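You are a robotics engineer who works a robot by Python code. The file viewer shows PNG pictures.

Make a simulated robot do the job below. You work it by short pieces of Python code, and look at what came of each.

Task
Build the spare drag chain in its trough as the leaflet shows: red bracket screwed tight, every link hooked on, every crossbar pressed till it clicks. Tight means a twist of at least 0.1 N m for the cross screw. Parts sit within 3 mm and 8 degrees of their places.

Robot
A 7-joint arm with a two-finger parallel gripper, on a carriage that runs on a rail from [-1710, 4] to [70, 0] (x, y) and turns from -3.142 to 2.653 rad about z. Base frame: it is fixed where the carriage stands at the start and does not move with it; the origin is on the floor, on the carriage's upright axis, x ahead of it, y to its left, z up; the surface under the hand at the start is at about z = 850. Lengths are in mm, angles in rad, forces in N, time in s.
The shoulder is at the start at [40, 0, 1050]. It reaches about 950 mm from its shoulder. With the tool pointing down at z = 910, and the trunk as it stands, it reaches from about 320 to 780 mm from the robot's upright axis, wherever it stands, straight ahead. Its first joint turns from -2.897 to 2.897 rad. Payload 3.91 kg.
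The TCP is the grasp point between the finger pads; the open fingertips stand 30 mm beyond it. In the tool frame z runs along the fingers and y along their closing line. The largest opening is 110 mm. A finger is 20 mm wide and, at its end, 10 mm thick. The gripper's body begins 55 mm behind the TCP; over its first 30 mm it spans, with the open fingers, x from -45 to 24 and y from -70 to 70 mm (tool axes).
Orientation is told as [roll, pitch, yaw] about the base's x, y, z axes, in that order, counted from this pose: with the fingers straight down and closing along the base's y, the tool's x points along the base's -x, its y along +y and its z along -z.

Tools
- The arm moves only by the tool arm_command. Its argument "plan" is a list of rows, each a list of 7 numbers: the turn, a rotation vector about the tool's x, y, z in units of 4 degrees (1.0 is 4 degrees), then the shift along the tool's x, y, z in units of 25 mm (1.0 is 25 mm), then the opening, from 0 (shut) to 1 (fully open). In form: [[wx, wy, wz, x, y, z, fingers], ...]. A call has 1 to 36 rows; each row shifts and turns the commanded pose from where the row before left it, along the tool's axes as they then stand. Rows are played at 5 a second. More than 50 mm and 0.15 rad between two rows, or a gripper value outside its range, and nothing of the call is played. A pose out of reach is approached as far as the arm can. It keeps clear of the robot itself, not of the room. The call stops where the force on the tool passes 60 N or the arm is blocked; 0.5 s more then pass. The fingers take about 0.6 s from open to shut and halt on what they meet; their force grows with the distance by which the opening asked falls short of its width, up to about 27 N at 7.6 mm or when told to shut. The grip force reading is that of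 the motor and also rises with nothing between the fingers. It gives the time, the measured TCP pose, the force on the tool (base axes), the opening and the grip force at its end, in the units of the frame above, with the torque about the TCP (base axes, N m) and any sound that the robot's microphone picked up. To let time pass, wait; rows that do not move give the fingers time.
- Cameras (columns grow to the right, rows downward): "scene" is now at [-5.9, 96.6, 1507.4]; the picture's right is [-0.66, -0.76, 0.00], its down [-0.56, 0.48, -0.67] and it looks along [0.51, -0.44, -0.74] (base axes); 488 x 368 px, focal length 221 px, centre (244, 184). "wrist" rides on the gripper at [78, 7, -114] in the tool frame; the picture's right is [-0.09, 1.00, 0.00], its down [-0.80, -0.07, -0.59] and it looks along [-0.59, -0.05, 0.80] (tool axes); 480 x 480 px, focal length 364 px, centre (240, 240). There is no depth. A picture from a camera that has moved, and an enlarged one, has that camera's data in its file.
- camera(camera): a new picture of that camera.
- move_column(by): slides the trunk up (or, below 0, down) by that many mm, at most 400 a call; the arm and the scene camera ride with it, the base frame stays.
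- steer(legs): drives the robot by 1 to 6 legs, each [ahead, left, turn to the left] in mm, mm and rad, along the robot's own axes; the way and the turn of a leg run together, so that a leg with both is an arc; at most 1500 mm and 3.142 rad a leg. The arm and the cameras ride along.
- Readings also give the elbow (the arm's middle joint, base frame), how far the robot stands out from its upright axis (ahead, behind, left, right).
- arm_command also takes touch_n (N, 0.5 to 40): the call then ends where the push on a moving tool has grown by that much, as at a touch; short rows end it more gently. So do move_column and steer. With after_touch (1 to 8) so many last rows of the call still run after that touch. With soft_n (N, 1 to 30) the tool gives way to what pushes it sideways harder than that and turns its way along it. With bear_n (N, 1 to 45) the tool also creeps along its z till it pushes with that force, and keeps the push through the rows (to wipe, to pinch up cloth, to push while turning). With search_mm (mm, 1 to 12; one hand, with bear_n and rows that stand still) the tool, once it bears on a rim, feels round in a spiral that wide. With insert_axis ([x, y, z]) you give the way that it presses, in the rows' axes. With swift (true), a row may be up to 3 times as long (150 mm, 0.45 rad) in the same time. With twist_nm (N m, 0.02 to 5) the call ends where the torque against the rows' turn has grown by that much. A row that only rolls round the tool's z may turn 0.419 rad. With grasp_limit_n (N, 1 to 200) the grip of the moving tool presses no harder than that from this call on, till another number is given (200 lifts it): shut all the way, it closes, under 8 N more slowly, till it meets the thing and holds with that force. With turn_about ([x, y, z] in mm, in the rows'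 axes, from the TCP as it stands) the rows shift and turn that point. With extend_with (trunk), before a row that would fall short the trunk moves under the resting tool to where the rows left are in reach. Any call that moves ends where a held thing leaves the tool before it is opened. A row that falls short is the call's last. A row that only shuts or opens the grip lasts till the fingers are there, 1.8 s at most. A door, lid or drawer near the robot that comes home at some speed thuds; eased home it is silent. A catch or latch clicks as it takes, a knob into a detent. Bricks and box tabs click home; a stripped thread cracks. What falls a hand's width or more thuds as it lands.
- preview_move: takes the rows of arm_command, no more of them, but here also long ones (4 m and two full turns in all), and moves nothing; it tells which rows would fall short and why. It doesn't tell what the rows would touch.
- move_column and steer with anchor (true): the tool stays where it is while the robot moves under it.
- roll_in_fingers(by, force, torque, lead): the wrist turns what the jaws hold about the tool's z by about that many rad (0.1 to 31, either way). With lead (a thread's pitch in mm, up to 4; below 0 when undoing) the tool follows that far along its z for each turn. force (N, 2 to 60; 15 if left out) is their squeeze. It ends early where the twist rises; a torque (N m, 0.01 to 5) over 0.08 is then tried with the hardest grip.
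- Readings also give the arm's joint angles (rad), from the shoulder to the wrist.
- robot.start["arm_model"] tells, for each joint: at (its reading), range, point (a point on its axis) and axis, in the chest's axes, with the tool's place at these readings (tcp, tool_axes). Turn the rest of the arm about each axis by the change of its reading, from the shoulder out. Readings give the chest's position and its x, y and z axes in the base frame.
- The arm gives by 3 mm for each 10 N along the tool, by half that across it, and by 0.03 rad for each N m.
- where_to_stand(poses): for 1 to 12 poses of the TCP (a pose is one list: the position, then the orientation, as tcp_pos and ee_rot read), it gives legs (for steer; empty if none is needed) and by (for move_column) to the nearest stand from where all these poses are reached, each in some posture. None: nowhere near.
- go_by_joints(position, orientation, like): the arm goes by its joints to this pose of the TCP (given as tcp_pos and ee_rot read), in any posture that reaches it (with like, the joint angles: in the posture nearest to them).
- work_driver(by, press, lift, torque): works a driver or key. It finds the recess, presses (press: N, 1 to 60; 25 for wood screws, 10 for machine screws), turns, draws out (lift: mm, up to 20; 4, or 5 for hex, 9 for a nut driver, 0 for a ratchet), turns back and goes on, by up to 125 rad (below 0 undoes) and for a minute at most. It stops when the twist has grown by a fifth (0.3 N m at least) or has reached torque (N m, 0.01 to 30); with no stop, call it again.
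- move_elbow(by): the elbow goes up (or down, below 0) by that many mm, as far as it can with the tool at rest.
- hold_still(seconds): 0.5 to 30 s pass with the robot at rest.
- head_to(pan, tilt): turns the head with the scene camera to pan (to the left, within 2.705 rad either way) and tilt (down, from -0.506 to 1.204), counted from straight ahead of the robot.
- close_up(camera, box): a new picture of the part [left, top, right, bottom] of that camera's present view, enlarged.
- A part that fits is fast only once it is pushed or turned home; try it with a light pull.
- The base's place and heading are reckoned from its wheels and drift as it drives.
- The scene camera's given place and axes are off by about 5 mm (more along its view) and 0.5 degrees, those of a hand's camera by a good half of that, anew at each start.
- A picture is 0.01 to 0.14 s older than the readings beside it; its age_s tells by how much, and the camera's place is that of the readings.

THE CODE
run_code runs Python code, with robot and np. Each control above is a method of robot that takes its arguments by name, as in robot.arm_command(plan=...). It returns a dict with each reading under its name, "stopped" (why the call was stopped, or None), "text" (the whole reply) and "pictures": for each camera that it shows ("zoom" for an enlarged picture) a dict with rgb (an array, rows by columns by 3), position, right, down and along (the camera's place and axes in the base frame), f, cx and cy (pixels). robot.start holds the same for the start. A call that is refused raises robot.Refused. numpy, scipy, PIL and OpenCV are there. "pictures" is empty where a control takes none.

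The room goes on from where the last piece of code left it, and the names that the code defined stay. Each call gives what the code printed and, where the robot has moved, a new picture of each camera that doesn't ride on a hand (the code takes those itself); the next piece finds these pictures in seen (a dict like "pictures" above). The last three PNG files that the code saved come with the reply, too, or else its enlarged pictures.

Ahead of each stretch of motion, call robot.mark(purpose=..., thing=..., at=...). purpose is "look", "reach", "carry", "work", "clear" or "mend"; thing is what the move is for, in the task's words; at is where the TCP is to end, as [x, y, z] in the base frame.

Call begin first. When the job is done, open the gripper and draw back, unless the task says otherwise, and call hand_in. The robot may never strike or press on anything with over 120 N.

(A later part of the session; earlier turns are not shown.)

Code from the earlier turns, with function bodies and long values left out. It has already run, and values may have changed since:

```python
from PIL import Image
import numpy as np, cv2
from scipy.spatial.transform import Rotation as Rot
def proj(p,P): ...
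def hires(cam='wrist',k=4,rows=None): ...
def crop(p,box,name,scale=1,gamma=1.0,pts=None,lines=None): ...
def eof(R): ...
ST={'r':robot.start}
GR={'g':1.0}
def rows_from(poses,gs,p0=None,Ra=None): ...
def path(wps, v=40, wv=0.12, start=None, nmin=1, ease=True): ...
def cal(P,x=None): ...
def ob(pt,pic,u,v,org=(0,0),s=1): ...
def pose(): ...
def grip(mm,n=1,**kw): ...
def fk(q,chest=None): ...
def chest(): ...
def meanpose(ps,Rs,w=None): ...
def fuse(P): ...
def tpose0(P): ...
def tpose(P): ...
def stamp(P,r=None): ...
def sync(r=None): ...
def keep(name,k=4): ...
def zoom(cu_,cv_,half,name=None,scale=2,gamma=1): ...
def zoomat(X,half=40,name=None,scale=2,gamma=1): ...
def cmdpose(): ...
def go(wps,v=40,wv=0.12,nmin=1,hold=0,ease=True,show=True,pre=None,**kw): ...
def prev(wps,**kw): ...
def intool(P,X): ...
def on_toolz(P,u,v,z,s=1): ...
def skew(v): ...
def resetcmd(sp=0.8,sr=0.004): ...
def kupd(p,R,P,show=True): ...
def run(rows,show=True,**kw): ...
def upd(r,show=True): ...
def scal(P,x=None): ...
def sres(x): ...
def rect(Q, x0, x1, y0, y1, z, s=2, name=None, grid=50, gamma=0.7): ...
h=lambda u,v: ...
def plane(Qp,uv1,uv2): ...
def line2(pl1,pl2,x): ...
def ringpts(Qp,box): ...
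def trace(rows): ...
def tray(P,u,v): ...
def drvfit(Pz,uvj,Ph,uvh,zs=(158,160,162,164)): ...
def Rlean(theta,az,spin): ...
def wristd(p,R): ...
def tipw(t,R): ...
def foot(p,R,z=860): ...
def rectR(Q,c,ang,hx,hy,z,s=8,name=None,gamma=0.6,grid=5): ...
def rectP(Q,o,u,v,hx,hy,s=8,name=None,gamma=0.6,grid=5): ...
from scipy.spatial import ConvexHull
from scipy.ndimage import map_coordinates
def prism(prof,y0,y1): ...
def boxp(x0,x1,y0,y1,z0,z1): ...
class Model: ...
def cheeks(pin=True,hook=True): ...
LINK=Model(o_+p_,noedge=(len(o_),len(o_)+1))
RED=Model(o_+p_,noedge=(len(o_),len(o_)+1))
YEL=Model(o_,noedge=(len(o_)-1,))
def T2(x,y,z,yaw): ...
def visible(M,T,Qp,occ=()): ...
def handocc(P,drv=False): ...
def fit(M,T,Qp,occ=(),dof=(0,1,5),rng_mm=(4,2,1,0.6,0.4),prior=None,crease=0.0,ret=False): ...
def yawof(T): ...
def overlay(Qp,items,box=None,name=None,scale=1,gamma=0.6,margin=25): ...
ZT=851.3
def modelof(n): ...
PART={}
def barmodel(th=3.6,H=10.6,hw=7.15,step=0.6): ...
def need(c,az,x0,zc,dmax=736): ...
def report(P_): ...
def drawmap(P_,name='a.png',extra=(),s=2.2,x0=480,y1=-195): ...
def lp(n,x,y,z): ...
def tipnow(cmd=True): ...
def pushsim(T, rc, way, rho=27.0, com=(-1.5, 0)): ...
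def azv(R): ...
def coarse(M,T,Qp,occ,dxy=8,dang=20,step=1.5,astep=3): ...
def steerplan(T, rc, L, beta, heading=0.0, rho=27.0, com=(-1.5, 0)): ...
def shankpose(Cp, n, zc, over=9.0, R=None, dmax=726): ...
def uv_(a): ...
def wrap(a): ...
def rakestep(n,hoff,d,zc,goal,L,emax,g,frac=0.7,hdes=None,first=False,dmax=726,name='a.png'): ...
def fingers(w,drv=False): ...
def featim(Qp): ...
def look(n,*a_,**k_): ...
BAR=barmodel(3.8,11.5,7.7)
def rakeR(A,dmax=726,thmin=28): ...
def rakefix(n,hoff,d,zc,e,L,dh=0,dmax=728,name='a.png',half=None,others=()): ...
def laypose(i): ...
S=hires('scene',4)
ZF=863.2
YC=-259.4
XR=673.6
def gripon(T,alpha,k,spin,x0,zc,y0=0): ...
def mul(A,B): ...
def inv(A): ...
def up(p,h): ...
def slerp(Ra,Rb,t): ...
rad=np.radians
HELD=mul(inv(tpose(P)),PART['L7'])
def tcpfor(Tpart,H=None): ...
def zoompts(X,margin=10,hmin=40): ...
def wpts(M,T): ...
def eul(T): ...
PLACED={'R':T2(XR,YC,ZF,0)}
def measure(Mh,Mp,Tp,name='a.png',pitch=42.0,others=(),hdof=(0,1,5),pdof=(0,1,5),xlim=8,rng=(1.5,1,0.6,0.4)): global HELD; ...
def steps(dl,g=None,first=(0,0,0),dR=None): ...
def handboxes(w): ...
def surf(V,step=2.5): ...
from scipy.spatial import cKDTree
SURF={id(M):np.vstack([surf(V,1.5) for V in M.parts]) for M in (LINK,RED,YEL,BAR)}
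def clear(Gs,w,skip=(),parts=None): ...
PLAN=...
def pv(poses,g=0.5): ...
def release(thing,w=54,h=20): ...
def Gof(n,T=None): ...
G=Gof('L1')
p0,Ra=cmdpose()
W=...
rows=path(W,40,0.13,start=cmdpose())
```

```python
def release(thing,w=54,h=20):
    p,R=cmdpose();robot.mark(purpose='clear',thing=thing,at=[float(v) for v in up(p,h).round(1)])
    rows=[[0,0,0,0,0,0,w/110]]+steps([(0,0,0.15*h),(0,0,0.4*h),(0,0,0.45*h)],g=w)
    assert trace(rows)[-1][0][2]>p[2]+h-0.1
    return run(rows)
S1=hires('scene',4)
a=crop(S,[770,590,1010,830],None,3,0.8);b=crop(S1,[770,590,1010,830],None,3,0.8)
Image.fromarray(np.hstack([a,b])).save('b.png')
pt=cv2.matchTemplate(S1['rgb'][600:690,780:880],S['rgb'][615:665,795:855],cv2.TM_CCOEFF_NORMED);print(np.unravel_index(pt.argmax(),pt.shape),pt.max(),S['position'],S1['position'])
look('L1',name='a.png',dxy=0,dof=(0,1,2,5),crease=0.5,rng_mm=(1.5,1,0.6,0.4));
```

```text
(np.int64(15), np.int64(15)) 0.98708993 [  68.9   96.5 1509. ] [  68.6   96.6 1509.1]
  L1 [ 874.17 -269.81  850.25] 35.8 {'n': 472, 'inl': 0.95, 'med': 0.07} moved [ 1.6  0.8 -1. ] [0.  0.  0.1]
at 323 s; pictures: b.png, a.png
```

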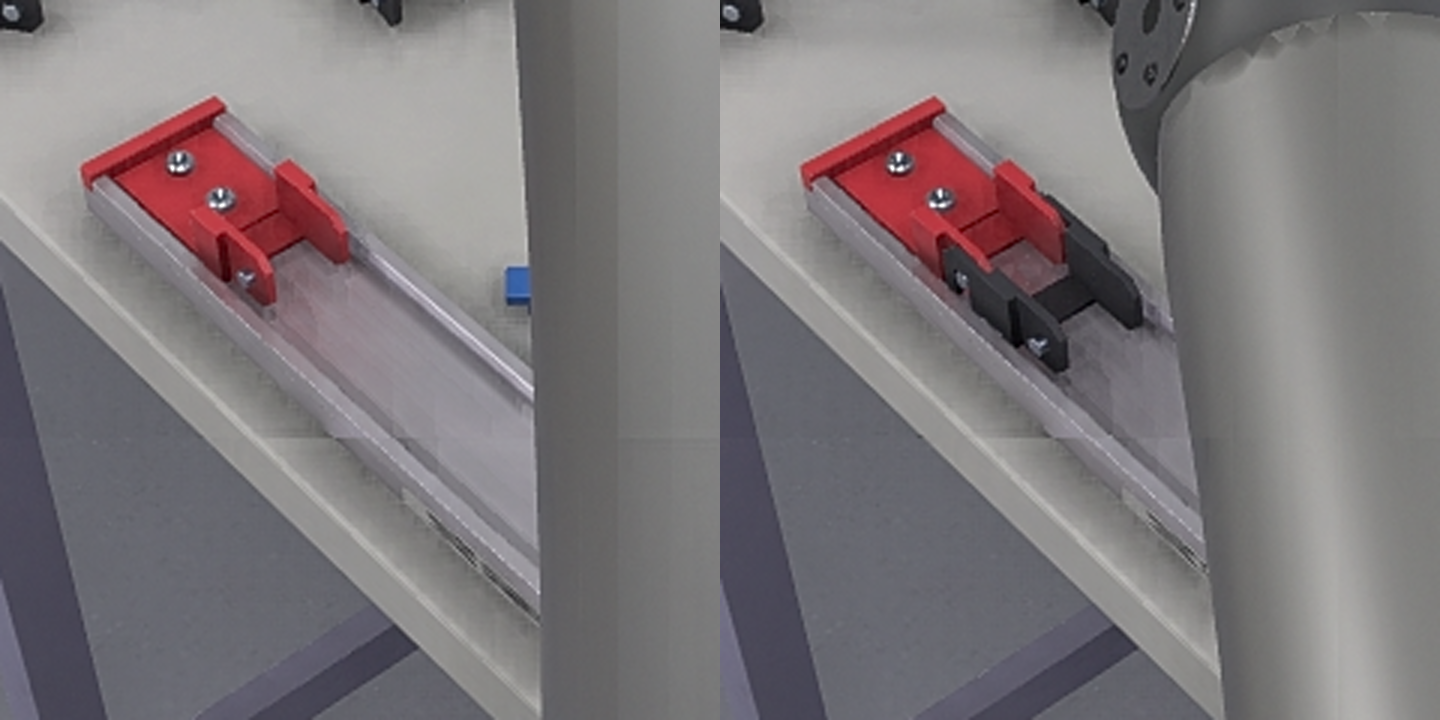

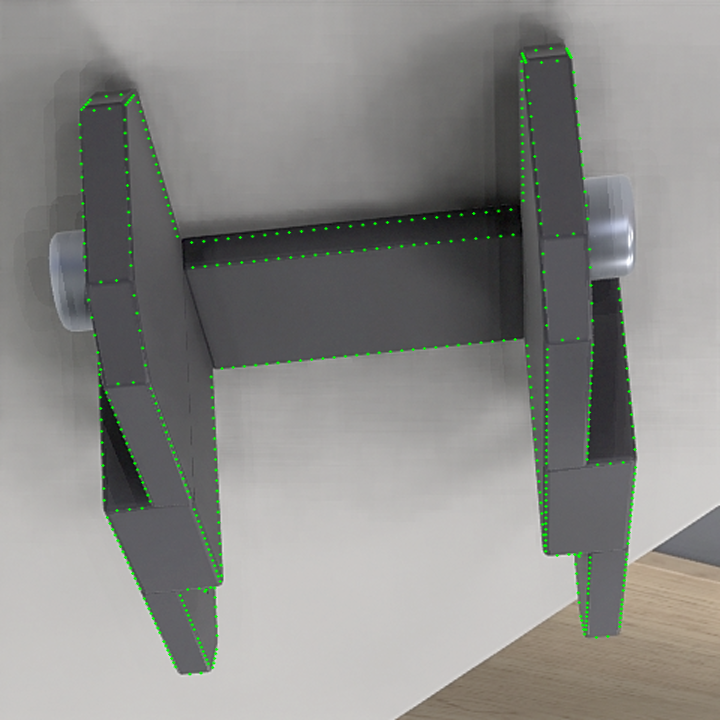

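```python
def take(n,name='a.png',w=51):
    global HELD
    G=Gof(n);go([(G[0],G[1],w)],v=18);grip(0)
    look(n,name=name,dxy=2,dang=3,crease=0.5,dof=(0,1,2,5))
    P,Qp=ST['look']; HELD=mul(inv(tpose(P)),PART[n]); nom=mul(inv(G),PART[n]);print(' HELD',HELD[0].round(2),'nominal',mul(inv(Gof(n)),PART[n])[0].round(2),np.degrees(Rot.from_matrix(Gof(n)[1]@tpose(P)[1].T).as_rotvec()).round(2))
    T6,inf=fit(modelof(n),PART[n],Qp,handocc(P),dof=range(6),rng_mm=(0.6,0.4),crease=0.5); print(' 6dof',T6[0],eul(T6),inf)
take('L1')
```

```text
t 323.8 p [ 868.06 -275.08  887.47] e [-0.006, -0.733, 0.625] F [-0.8, 0.8, 0.2] T [-0.03, 0.02, 0.0] w 50.9 gf 0.0 
  q [0.634, 1.347, 0.503, 0.557, 0.223, 0.984, -1.309] STOP: None []
  meas-cmd [ 0.9  -0.21 -0.77] [-3.79 -2.59 -4.68]
t 324.9 p [ 868.4  -274.73  888.01] e [-0.005, -0.733, 0.631] F [-0.1, 0.3, 0.5] T [0.02, 0.0, 0.01] w 42.1 gf 27.1 
  q [0.632, 1.353, 0.504, 0.543, 0.223, 0.995, -1.312] STOP: None ['mean force: [-0.41, 0.13, 0.02]']
  meas-cmd [ 0.95  0.18 -0.04] [-2.72 -2.14  2.56]
  L1 [ 875.62 -269.6   850.71] 36.0 {'n': 397, 'inl': 0.95, 'med': 0.11} moved [1.5 0.2 0.5] [0.  0.  0.2]
 HELD [18.37  0.05 33.64] nominal [18.99 -0.   34.01] [0.16 0.12 0.05]
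 6dof [ 875.59 -269.54  850.71] [ 0.21 -0.16 36.06] {'n': 400, 'inl': 0.94, 'med': 0.12}
at 325 s; pictures: scene, a.png
```

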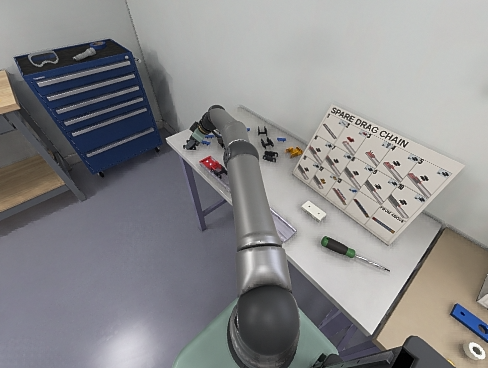

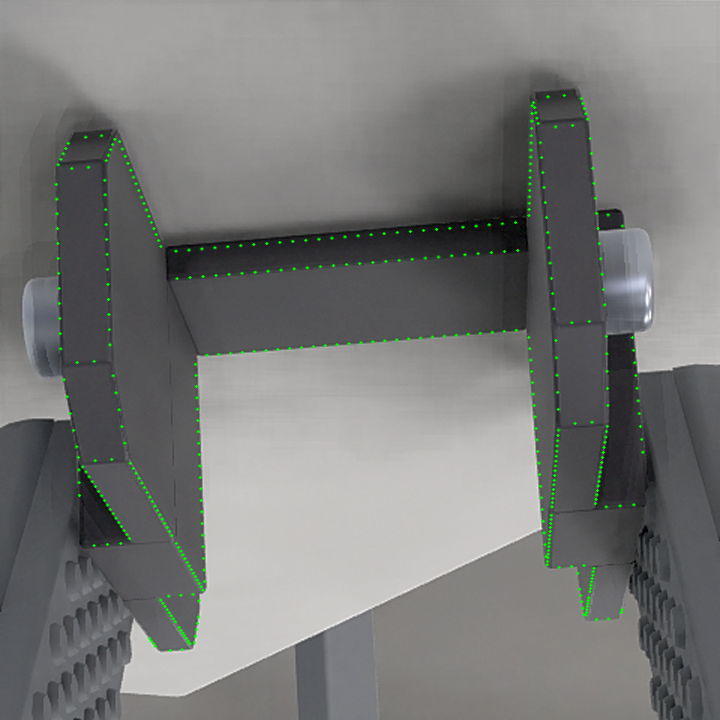

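```python
TROUGH=Model([boxp(244,741,-30,-22.3,-12,5.6),boxp(244,741,22.3,30,-12,5.6),boxp(735,741,-30,30,0,11)],step=5);SURF[id(TROUGH)]=np.vstack([surf(V,4) for V in TROUGH.parts])
def world(skip=()):
    d={n:(modelof(n),T) for n,T in PART.items() if n not in skip}
    for k,T in PLACED.items():
        if k not in skip: d[k]=(RED if k=='R' else YEL if k==9 else BAR if isinstance(k,str) else LINK,T)
    return d
def dense(tr,n=4):
    tr=[cmdpose()]+list(tr);return [(a[0]+(b[0]-a[0])*t,slerp(a[1],b[1],t)) for a,b in zip(tr[:-1],tr[1:]) for t in np.arange(1,n+1)/n]
TREE={k:cKDTree(v) for k,v in SURF.items()}
def heldclear(tr,M,H,skip):
    res={};W_=world(skip);W_['trough']=(TROUGH,T2(0,YC,ZF,0))
    for G_ in tr:
        T=mul(G_,H);X=SURF[id(M)][::7]@T[1].T+T[0]
        for n,(Mo,To) in W_.items():
            if n!='trough' and np.linalg.norm(To[0]-T[0])>130: continue
            res[n]=min(res.get(n,99),TREE[id(Mo)].query((X-To[0])@To[1])[0].min())
    return {k:round(float(v),1) for k,v in res.items() if v<20}
def check(W,w,held=None,v=40,wv=0.13):
    rows=path(W,v,wv,start=cmdpose());tr=dense(trace(rows),3)
    print(len(rows),'rows; hand',clear(tr,w,parts=world([held] if held else [])), 'held',heldclear(tr,modelof(held),HELD,[held]) if held else '',robot.preview_move(plan=rows[:36])['text'][:200])
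Tt=T2(589.3,-259.3,ZF,0); Gp=tcpfor(Tt); p0,Ra=cmdpose();Hv=up(Gp[0],28)
W=[(p0+[-14,0,36],slerp(Ra,Gp[1],0.05),0),([(p0[0]+Hv[0])/2,-262,Hv[2]+24],slerp(Ra,Gp[1],0.6),0),(Hv+[30,0,16],slerp(Ra,Gp[1],0.98),0),(Hv,Gp[1],0)]
check(W,42,'L1')
robot.mark(purpose='carry',thing='link 2',at=[float(v) for v in Gp[0].round(1)])
go(W,v=40,wv=0.13,hold=1); del PART['L1']
Th,Tr=measure(LINK,LINK,PLACED[1],pdof=(0,1,5))
```

```text
10 rows; hand {'table': 12.9, 'R': 23.3, 1: 15.3} held {'B5': 19.5, 'R': 18.3, 1: 4.1} every row is in reach
t 327.7 p [ 579.46 -259.26  928.19] e [-0.003, -0.737, -0.001] F [0.5, -0.6, 0.4] T [0.01, 0.0, 0.0] w 42.1 gf 27.0 
  q [1.415, 0.674, 0.908, 2.152, 0.468, -0.049, -1.257] STOP: None []
  meas-cmd [-0.98 -0.05 -0.31] [ 1.64 -3.61 -2.16]
 held [ 588.51 -259.31  890.92] [ 0.09 -0.21 -0.09] {'n': 360, 'inl': 0.91, 'med': 0.13} slip [-0.04  0.    0.03]
 prev [ 631.26 -258.94  863.8 ] [0.   0.   0.78] {'n': 162, 'inl': 0.87, 'med': 0.12}
 rel [-42.75   0.21  27.12] [ 0.09 -0.21 -0.87]
at 328 s; pictures: scene, a.png
```

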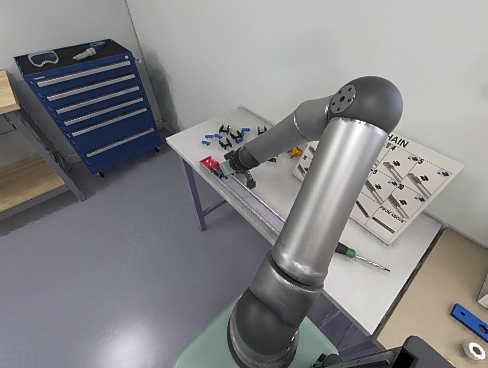

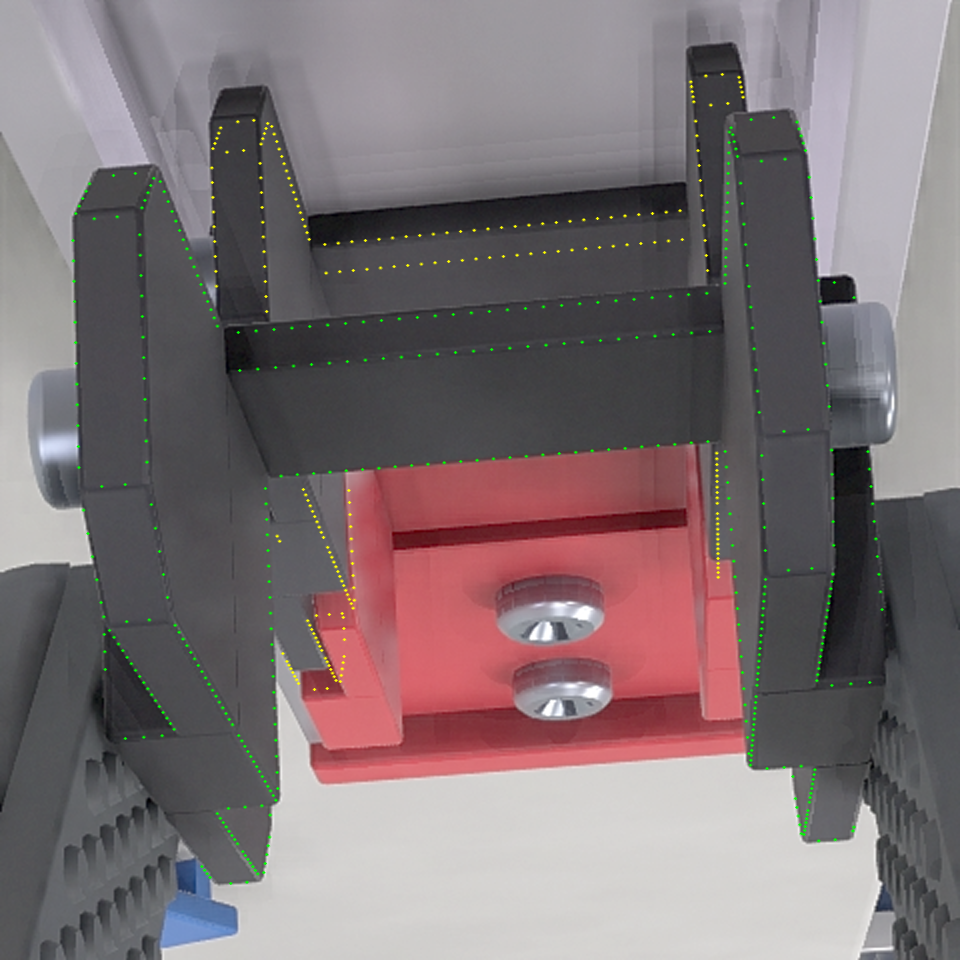

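```python
print(ST['r']['elbow'])
def score(M,T,Qp,occ):
    L=featim(Qp);ok,sil=visible(M,T,Qp,occ);X=M.P[ok]@T[1].T+T[0];uv=proj(Qp,X);tg=proj(Qp,X+M.T[ok]@T[1].T*.2)-uv;ln=np.linalg.norm(tg,axis=1)
    nr=np.c_[-tg[:,1],tg[:,0]]/np.maximum(ln,1e-6)[:,None];f=lambda s:np.stack([map_coordinates(L[c_],[(uv+s*nr)[:,1]-.5,(uv+s*nr)[:,0]-.5],order=1,mode='nearest') for c_ in range(3)],-1)
    g=np.minimum(np.linalg.norm(f(1.5)-f(-1.5),axis=1),0.8);return float((g*ln).sum()/ln.sum())
def fitz(M,T,Qp,occ,dzs=(-3,-2,-1,0,1,2),dof=(0,1,2,5),prior=(3,3,3,1,1,0.05)):
    out=[]
    for dz in dzs:
        T1,inf=fit(M,(T[0]+[0,0,dz],T[1]),Qp,occ,dof=dof,rng_mm=(1.2,0.8,0.5,0.4),crease=0.5,prior=prior);out.append((score(M,T1,Qp,occ),T1,inf))
    b=max(out,key=lambda x:x[0]);b[2]['sc']=round(b[0],2);return b[1],b[2]
def measure(Mh,Mp,Tp,name='a.png',others=(),hdof=(0,1,2,5),xlim=8,dzs=(-3,-2,-1,0,1,2)):
    Th=mul(pose(),HELD)
    P=zoompts(np.vstack([wpts(Mh,Th),wpts(Mp,Tp)[Mp.P[:,0]<xlim]]));Qp=cal(P);occ=handocc(P)
    Th,i1=fit(Mh,mul(tpose(P),HELD),Qp,occ+[(Mp,Tp,0.3)],dof=hdof,rng_mm=(1,0.6,0.4),crease=0.5,prior=(1,1,1,1,1,0.02))
    oc2=occ+[(Mh,Th,0.5)]+list(others)
    Tr,i2=fitz(Mp,Tp,Qp,oc2,dzs)
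    H=mul(inv(tpose(P)),Th);J=(Th[0]+Th[1]@[21,0,0])-(Tr[0]+Tr[1]@[-21,0,0])
    print(' held',Th[0].round(2),eul(Th),i1,'slip',(H[0]-HELD[0]).round(2));print(' prev',Tr[0].round(2),eul(Tr),i2);print(' hook-pin',J.round(2),'dyaw',(eul(Th)-eul(Tr))[2].round(2))
    overlay(Qp,[(Mh,Th,occ+[(Mp,Tr,0.3)]),(Mp,Tr,oc2)],[0,0,480,480],name,2)
    ST['m']=(P,Qp,Th,Tr);return Th,Tr,J
Th,Tr,J=measure(LINK,LINK,PLACED[1],others=[(RED,PLACED['R'],0.5)])
P,Qp=ST['m'][:2];Tred,inf=fitz(RED,PLACED['R'],Qp,handocc(P)+[(LINK,Th,0.5),(LINK,Tr,0.5)]);print(Tred[0],eul(Tred),inf)
```

```text
[180.3, -247.9, 1334.8]
 held [ 588.57 -259.32  890.89] [ 0.09 -0.21 -0.09] {'n': 363, 'inl': 0.91, 'med': 0.13} slip [-0.06 -0.01  0.1 ]
 prev [ 631.42 -259.22  861.38] [0.   0.   0.24] {'n': 202, 'inl': 0.96, 'med': 0.07, 'sc': 0.6}
 hook-pin [-0.85 -0.05 29.58] dyaw -0.33
[ 673.4  -259.5   862.29] [0.   0.   0.16] {'n': 181, 'inl': 0.97, 'med': 0.09, 'sc': 0.57}
at 328 s; pictures: a.png
```

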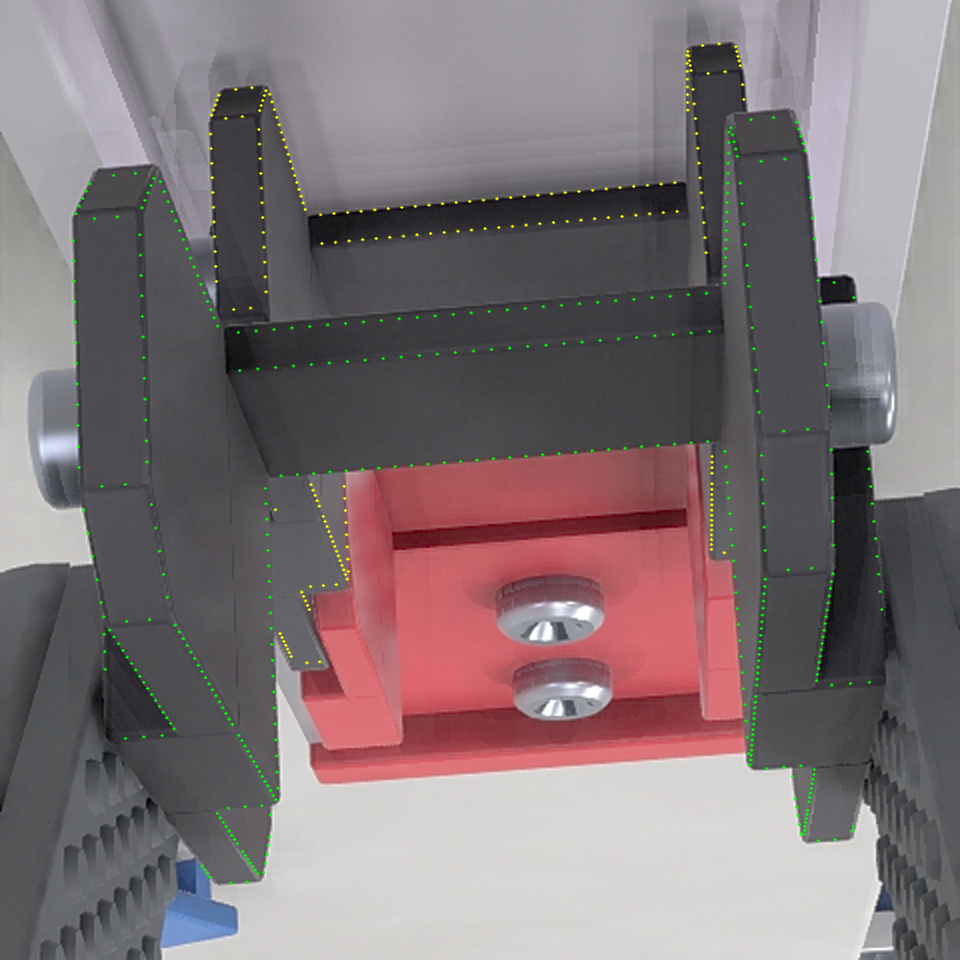

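```python
def lower(thing,J,dyaw=0,xoff=0.0,touch=8,top=23.8):
    p,R=cmdpose();h=J[2]
    robot.mark(purpose='work',thing=thing,at=[float(v) for v in (p-J).round(1)])
    a=max(h-top-1.0,0.2);na=max(1,int(np.ceil(a/2.5)))
    dl=[a/na]*na+[1.2,1.4,2.2];rest=h-sum(dl)-1.0;n=int(np.ceil(rest/4.6));dl+=[rest/n]*n+[1.6,1.4,1.3,1.3,1.3]
    c=ST['m'][2][0]+ST['m'][2][1]@[21,0,0];dR=Rot.from_euler('z',-rad(dyaw)).as_matrix();pm=pose()[0]
    first=np.r_[-J[0]+xoff,-J[1],0]+(dR@(pm-c)-(pm-c))
    r=run(steps(dl,first=first,dR=dR),touch_n=touch); print(' went down',round(p[2]-cmdpose()[0][2],1),'of',round(h,1));return r
lower('link 2',J,-0.2)
Th,Tr,J=measure(LINK,LINK,Tr,others=[(RED,PLACED['R'],0.5)])
```

```text
t 331.0 p [ 580.24 -260.69  900.2 ] e [-0.004, -0.737, 0.009] F [-0.4, -0.5, 0.0] T [0.0, 0.0, 0.04] w 42.1 gf 27.5 
  q [1.407, 0.759, 0.895, 2.15, 0.422, -0.108, -1.274] STOP: stopped in row 14: the force on the tool changed by as much as was asked; the commanded po []
  meas-cmd [-0.85 -1.42  0.  ] [ 0.85 -3.65  3.6 ]
 went down 28.2 of 29.6
 held [ 589.22 -260.6   862.97] [ 0.05 -0.22  0.62] {'n': 367, 'inl': 0.93, 'med': 0.14} slip [-0.01  0.09 -0.04]
 prev [ 631.31 -260.08  862.89] [0.   0.   0.18] {'n': 256, 'inl': 0.86, 'med': 0.13, 'sc': 0.5}
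 hook-pin [-0.09 -0.22  0.16] dyaw 0.44
at 331 s; pictures: scene, a.png
```

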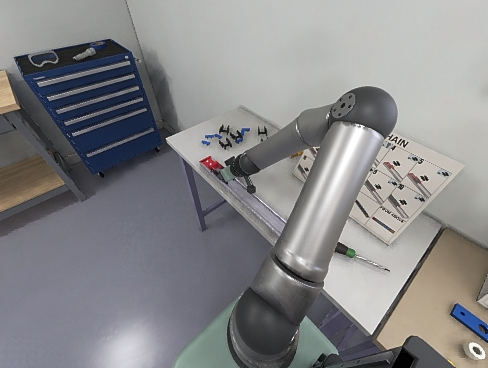

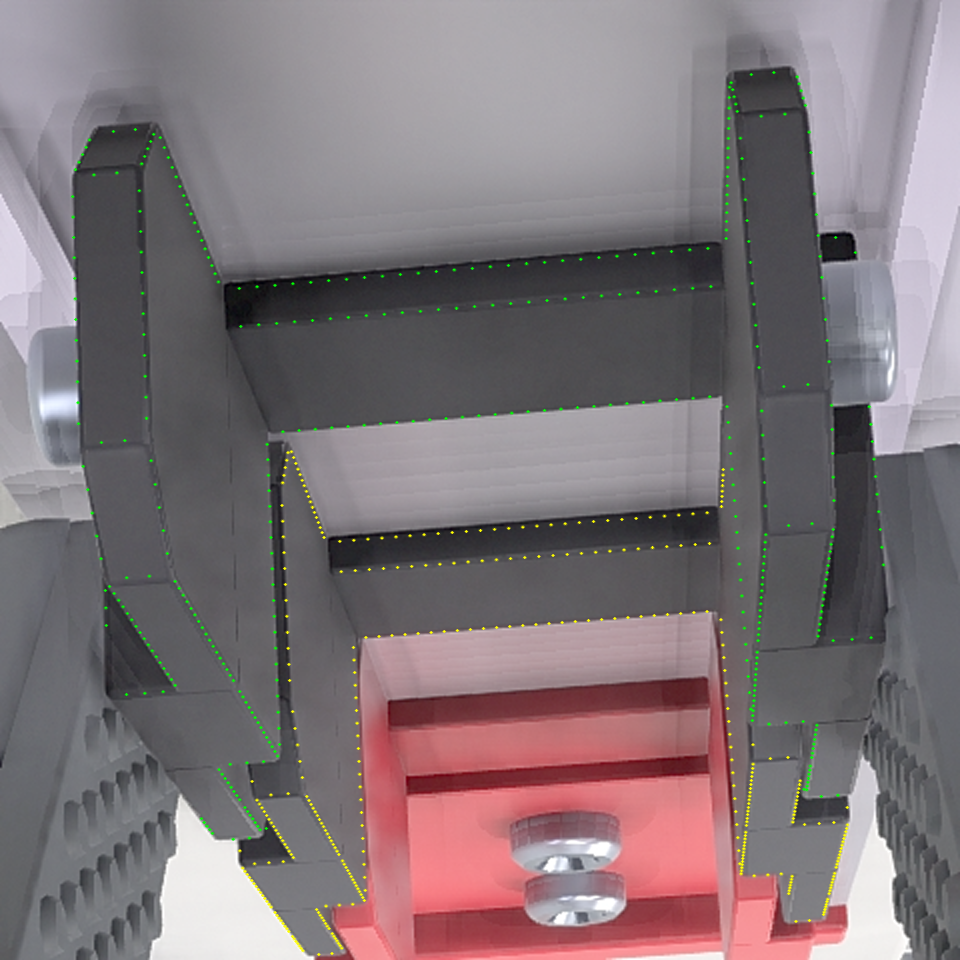

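```python
PLACED[1]=(Tr[0]*[1,0,0]+[0,-259.3,862.6],Tr[1]);PLACED[2]=(Th[0]*[1,0,0]+[0,-259.6,862.6],Th[1]);ST['pic2']=ST['m']
G=Gof('L6');release('link 2');p0,Ra=cmdpose()
W=[(p0+[6,-8,20],slerp(Ra,G[1],0.06),54),((p0+G[0])/2*[1,1,0]+[0,0,956],slerp(Ra,G[1],0.55),54),(G[0]+[-12,6,48],slerp(Ra,G[1],0.97),54),(G[0]+[-2,0,30],G[1],54)]
check(W,54)
robot.mark(purpose='reach',thing='link 3',at=[float(v) for v in G[0].round(1)])
go(W,v=40,wv=0.13)
look('L6',name='a.png',dxy=4,dang=6,dof=(0,1,2,5),crease=0.5);ST['pic6']=ST['look']
P=keep('L6h',2); Image.fromarray(P['rgb'][:660]).save('b.png')
```

```text
t 332.4 p [ 580.43 -259.85  920.06] e [-0.003, -0.737, 0.008] F [0.5, -0.1, -0.1] T [0.02, 0.03, -0.01] w 54.1 gf 0.0 
  q [1.412, 0.702, 0.904, 2.15, 0.438, -0.063, -1.251] STOP: None []
  meas-cmd [-0.51 -0.46 -0.14] [ 1.56 -3.67  3.24]
9 rows; hand {'L6': 12.8, 'B8': 23.4, 1: 14.4, 2: 7.0, 'B6': 22.3, 'L3': 20.1} held  every row is in reach
t 334.5 p [ 772.97 -400.28  921.68] e [0.004, -0.28, -0.184] F [0.2, 0.7, -0.2] T [0.0, 0.0, 0.0] w 54.1 gf 0.2 
  q [0.553, 1.138, -0.066, 0.698, 0.195, 1.054, -0.466] STOP: None []
  meas-cmd [-0.01  0.1  -0.22] [ 3.99 -1.77 -1.36]
  L6 [ 775.35 -399.94  850.99] -10.6 {'n': 564, 'inl': 0.99, 'med': 0.11} moved [-1.3  0.7 -0.3] [ 0.   0.  -0.3]
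at 334 s; pictures: scene, a.png, b.png
```

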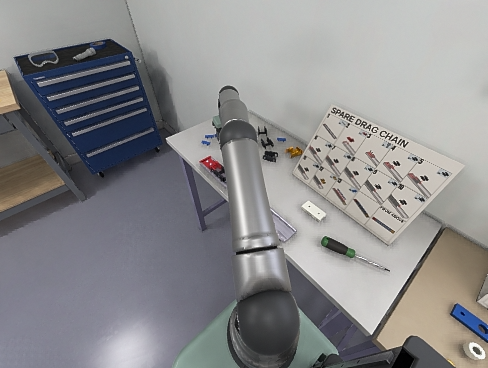

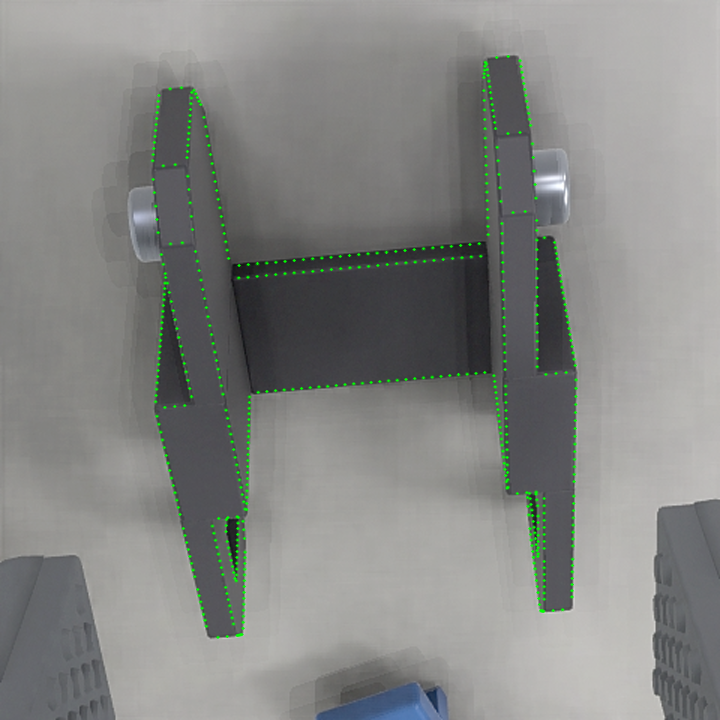

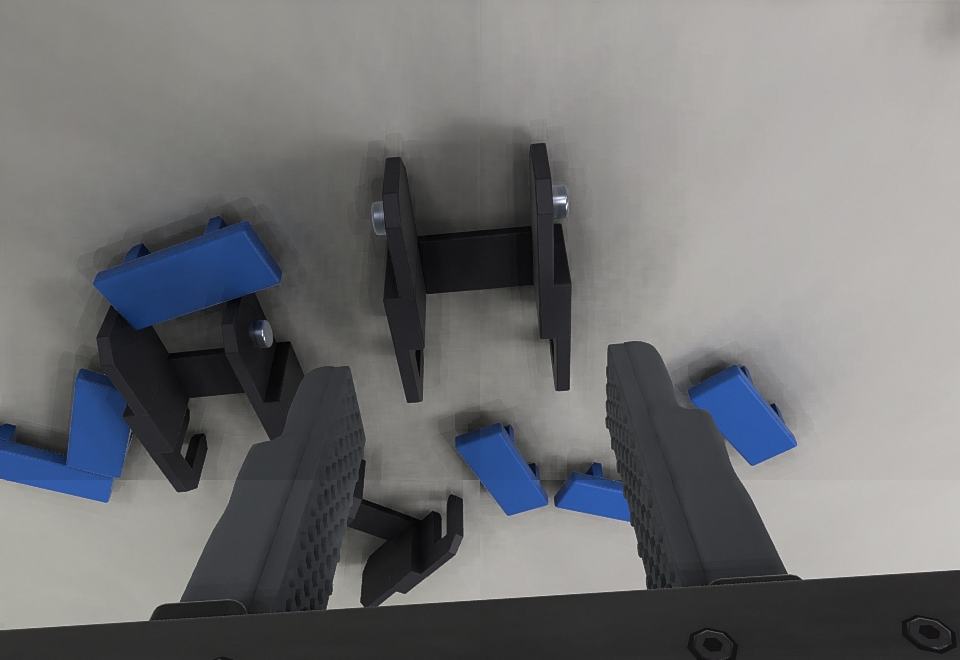

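```python
look('L2',dxy=4,dang=6,dof=(0,1,2,5),crease=0.5,name='c.png');P,Qp=ST['look'];T=PART['L2']
o=T[1].T@(Qp['position']-T[0]);print('cam in link frame',o.round(0))
ims=[rectP(Qp,T[0]+T[1]@[21,y,12],T[1][:,0],T[1][:,2],14,14,s=25,grid=2) for y in (-18.1,-21.3)]
Image.fromarray(np.hstack(ims)).save('b.png')
robot.mark(purpose='reach',thing='link 3',at=[float(v) for v in Gof('L6')[0].round(1)])
take('L6')
```

```text
L2 [ 872.39 -469.04  851.22] 128.9 {'n': 200, 'inl': 0.99, 'med': 0.11} moved [-1.5  0.4 -0.1] [0.  0.  0.1]
cam in link frame [204. 101. 157.]
t 335.3 p [ 773.35 -400.11  891.69] e [0.004, -0.282, -0.183] F [-0.3, 0.3, 0.2] T [0.01, 0.04, 0.0] w 51.2 gf 0.1 
  q [0.553, 1.166, -0.063, 0.726, 0.199, 0.998, -0.475] STOP: None []
  meas-cmd [-0.37 -0.47  0.1 ] [ 2.99 -3.42  3.81]
t 336.2 p [ 773.47 -399.8   891.29] e [0.005, -0.282, -0.183] F [0.6, 0.0, 0.0] T [-0.01, -0.02, 0.02] w 42.1 gf 27.3 
  q [0.553, 1.166, -0.061, 0.728, 0.199, 0.997, -0.475] STOP: None ['mean force: [0.13, 0.02, 0.05]']
  meas-cmd [-0.2  -0.14 -0.33] [ 4.28 -3.59  4.15]
  L6 [ 776.09 -400.13  850.51] -10.5 {'n': 479, 'inl': 0.99, 'med': 0.12} moved [ 0.7 -0.2 -0.5] [0.  0.  0.2]
 HELD [ 8.83 -0.05 39.9 ] nominal [ 9.6  -0.   39.48] [-0.25  0.21 -0.06]
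 6dof [ 776.24 -400.09  850.55] [  0.34  -0.49 -10.44] {'n': 482, 'inl': 0.99, 'med': 0.12}
at 336 s; pictures: scene, c.png, b.png, a.png
```

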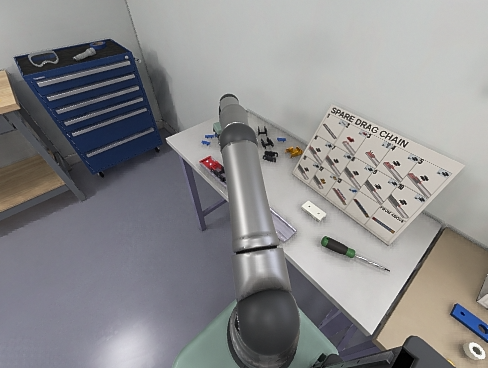

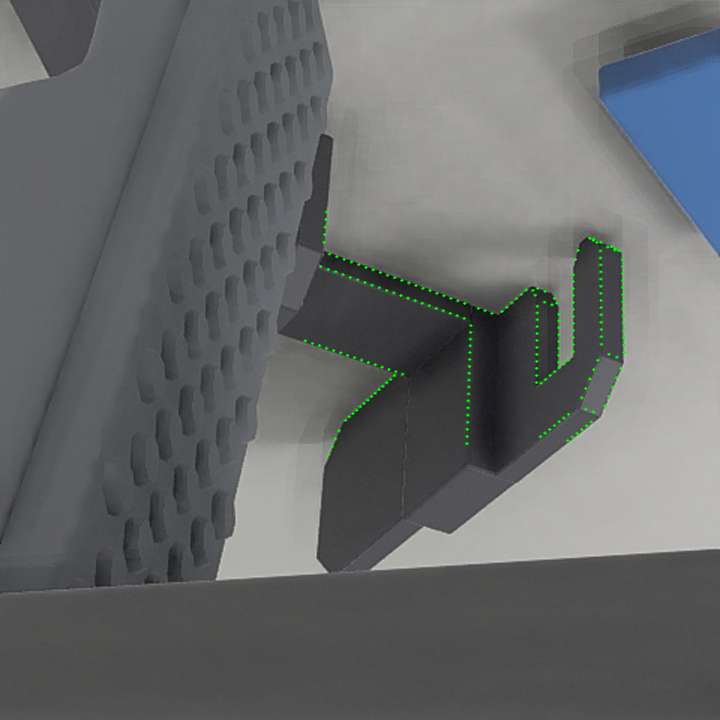

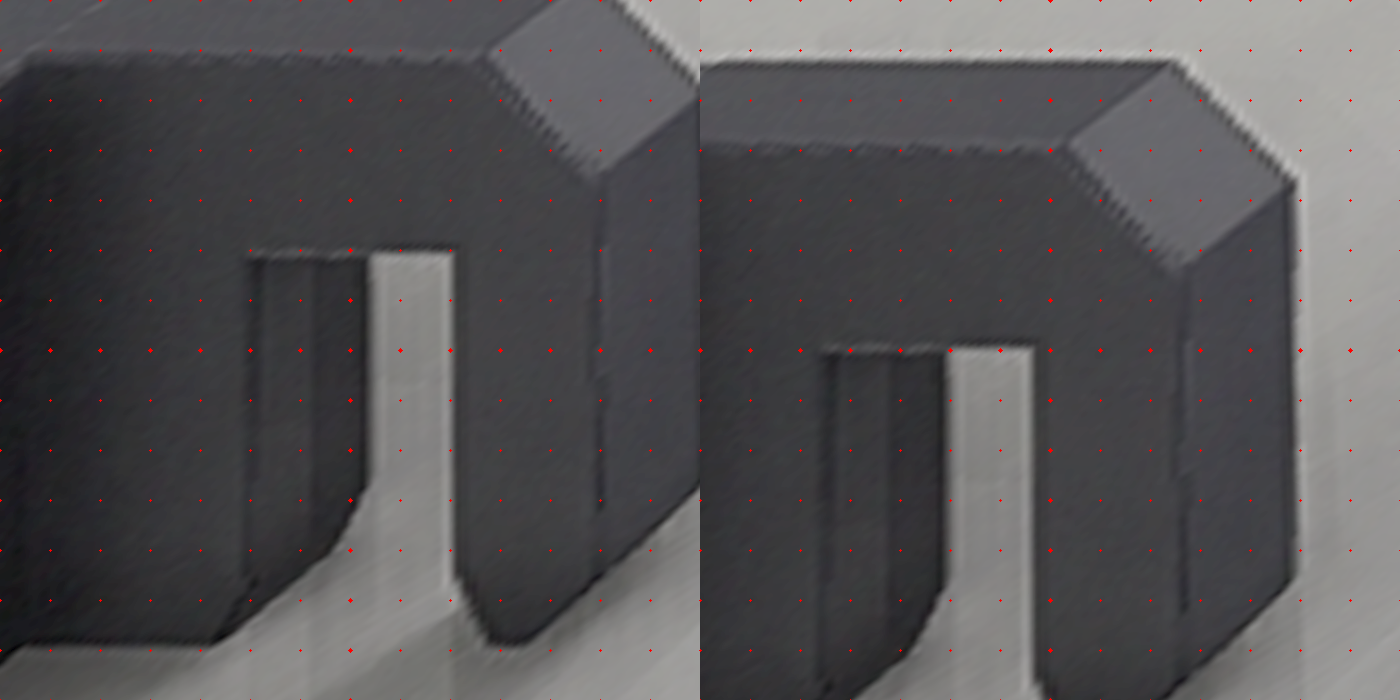

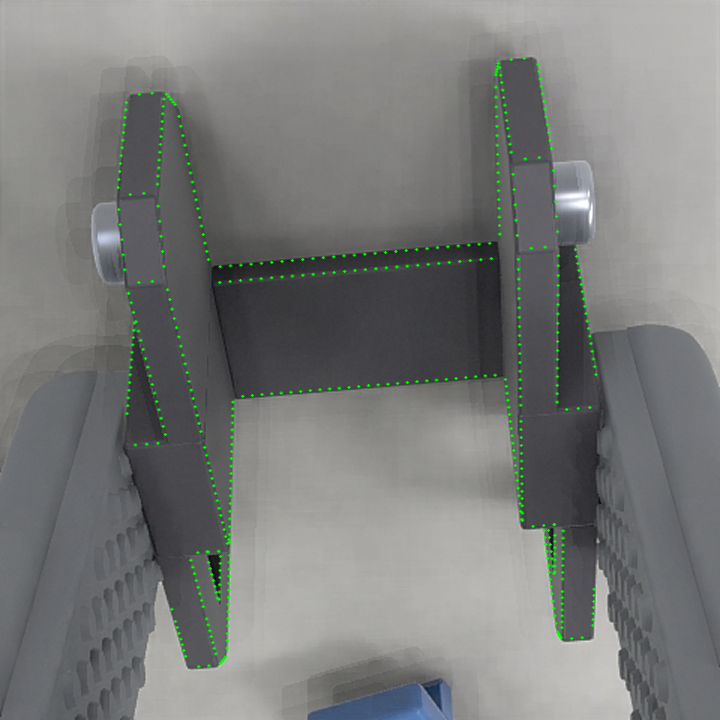

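```python
ZF=862.8
def pos(k): return T2(673.5-42*k,-259.3,ZF,0)
Gp=tcpfor(pos(3)); p0,Ra=cmdpose();Hv=up(Gp[0],28)
W=[(p0+[-6,6,30],slerp(Ra,Gp[1],0.05),0),([(p0[0]+Hv[0])/2-10,-345,Hv[2]+18],slerp(Ra,Gp[1],0.6),0),(Hv+[6,-18,9],slerp(Ra,Gp[1],0.98),0),(Hv,Gp[1],0)]
check(W,42,'L6')
robot.mark(purpose='carry',thing='link 3',at=[float(v) for v in Gp[0].round(1)])
go(W,v=40,wv=0.13,hold=1); del PART['L6']
Th,Tr,J=measure(LINK,LINK,PLACED[2],others=[(LINK,PLACED[1],0.5)])
```

```text
10 rows; hand {'table': 13.6, 'L3': 17.4, 'B6': 16.4, 2: 19.0} held {1: 18.3, 2: 5.0} every row is in reach
t 338.6 p [ 545.92 -259.09  931.58] e [0.009, -0.281, -0.003] F [-0.1, 1.0, 0.0] T [0.02, 0.01, 0.0] w 42.1 gf 27.4 
  q [0.689, 0.438, 0.096, 2.005, 0.269, 0.487, -0.829] STOP: None []
  meas-cmd [1.05 0.37 0.  ] [ 3.91  1.02 -2.02]
 held [ 548.57 -258.78  891.01] [ 0.22  0.06 -0.05] {'n': 471, 'inl': 0.98, 'med': 0.13} slip [-0.11 -0.   -0.18]
 prev [ 591.98 -259.99  861.12] [ 0.05 -0.22  0.01] {'n': 143, 'inl': 0.9, 'med': 0.09, 'sc': 0.54}
 hook-pin [-1.41  1.19 29.94] dyaw -0.06
at 339 s; pictures: scene, a.png
```

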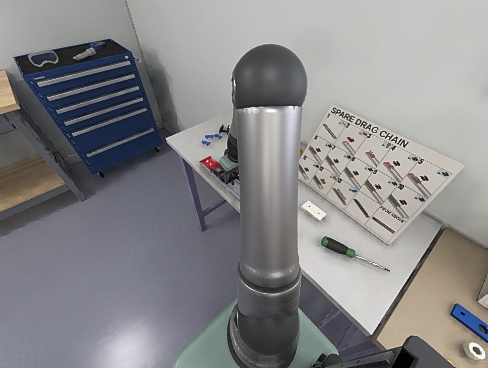

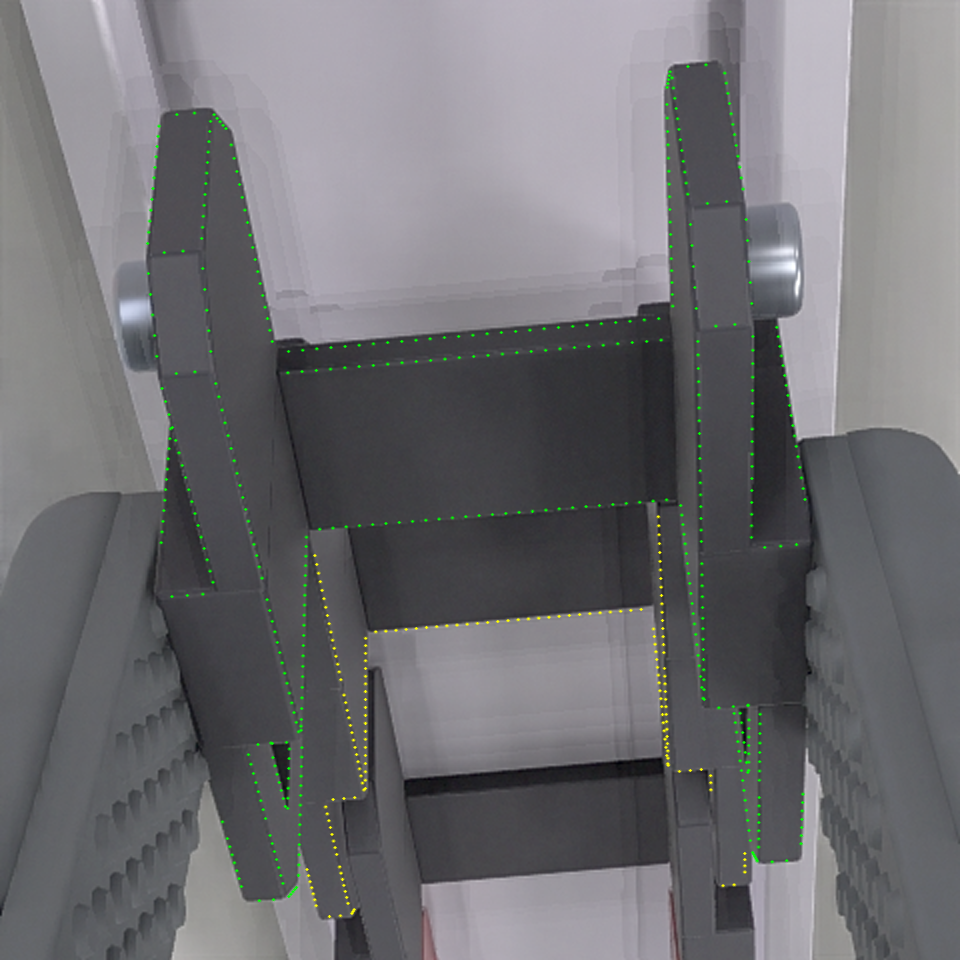

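```python
def nudge(d,dyaw=0,n=2):
    p,R=cmdpose();go([(p+np.array(d,float),Rot.from_euler('z',rad(dyaw)).as_matrix()@R,None)],nmin=n,ease=False)
nudge([0,-1.1,-2.8])
Th,Tr,J=measure(LINK,LINK,PLACED[2],others=[(LINK,PLACED[1],0.5)])
```

```text
t 339.1 p [ 545.13 -260.89  928.57] e [0.01, -0.281, -0.005] F [-0.8, 0.0, -0.3] T [0.0, -0.01, 0.02] w 42.1 gf 26.8 
  q [0.695, 0.445, 0.098, 2.004, 0.271, 0.483, -0.834] STOP: None []
  meas-cmd [ 0.14 -0.38 -0.22] [ 4.66  0.9  -3.45]
 held [ 547.81 -260.56  887.97] [ 0.27  0.05 -0.13] {'n': 466, 'inl': 0.96, 'med': 0.12} slip [-0.14 -0.   -0.15]
 prev [ 589.1  -259.6   862.72] [ 0.05 -0.22  0.41] {'n': 198, 'inl': 0.96, 'med': 0.13, 'sc': 0.46}
 hook-pin [ 0.71 -0.85 25.31] dyaw -0.54
at 339 s; pictures: scene, a.png
```

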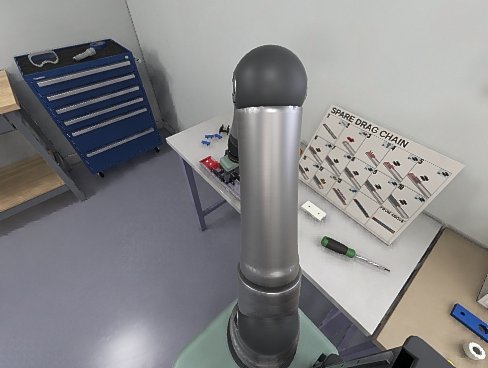

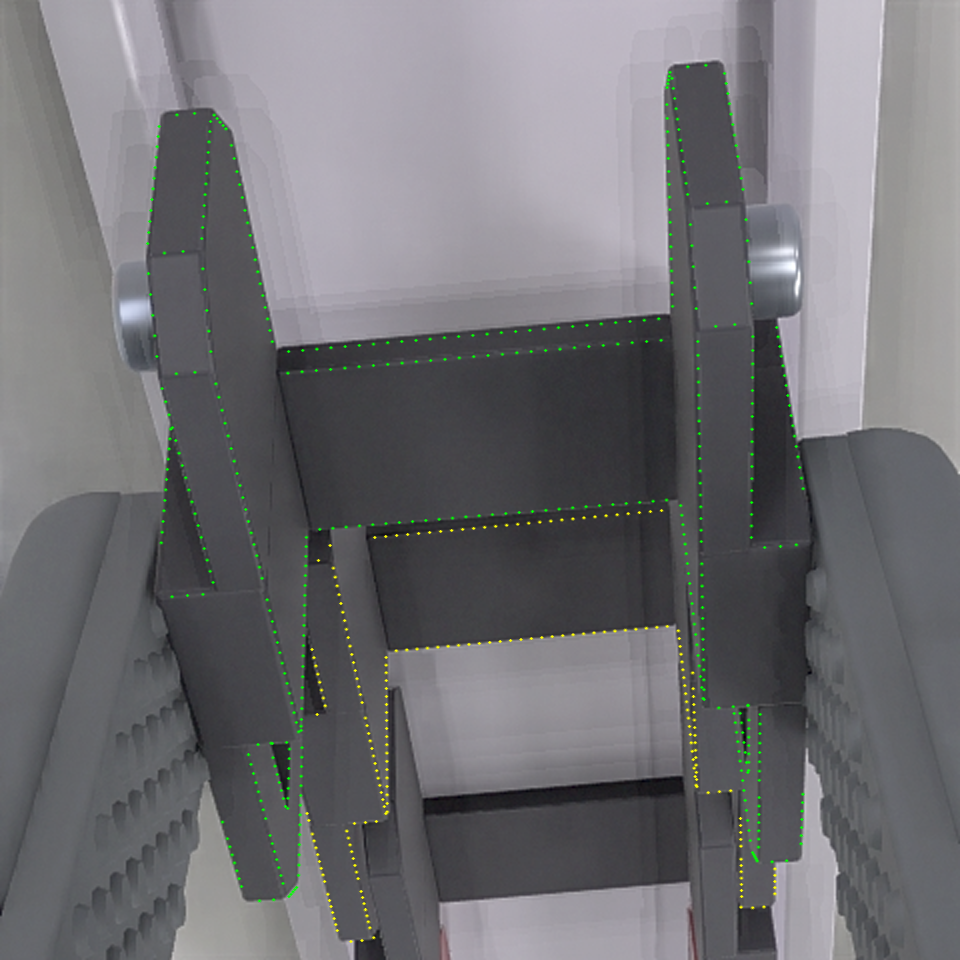

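```python
lower('link 3',J*[0.6,1,1],-0.25)
Th,Tr,J=measure(LINK,LINK,Tr,others=[(LINK,PLACED[1],0.5)])
```

```text
t 342.4 p [ 544.6  -259.87  903.28] e [0.009, -0.283, 0.004] F [-0.4, 0.5, 0.5] T [0.0, -0.02, -0.02] w 42.1 gf 27.3 
  q [0.71, 0.494, 0.117, 2.019, 0.283, 0.421, -0.864] STOP: stopped in row 14: the force on the tool changed by as much as was asked; the commanded po []
  meas-cmd [ 0.02 -0.08  0.  ] [ 3.45 -0.49  0.91]
 went down 25.5 of 25.3
 held [ 547.25 -259.59  862.63] [ 0.21 -0.03  0.24] {'n': 422, 'inl': 0.98, 'med': 0.14} slip [-0.04 -0.04 -0.12]
 prev [ 588.92 -259.75  862.86] [ 0.05 -0.22  0.58] {'n': 332, 'inl': 0.98, 'med': 0.13, 'sc': 0.56}
 hook-pin [ 0.33  0.46 -0.14] dyaw -0.34
at 342 s; pictures: scene, a.png
```

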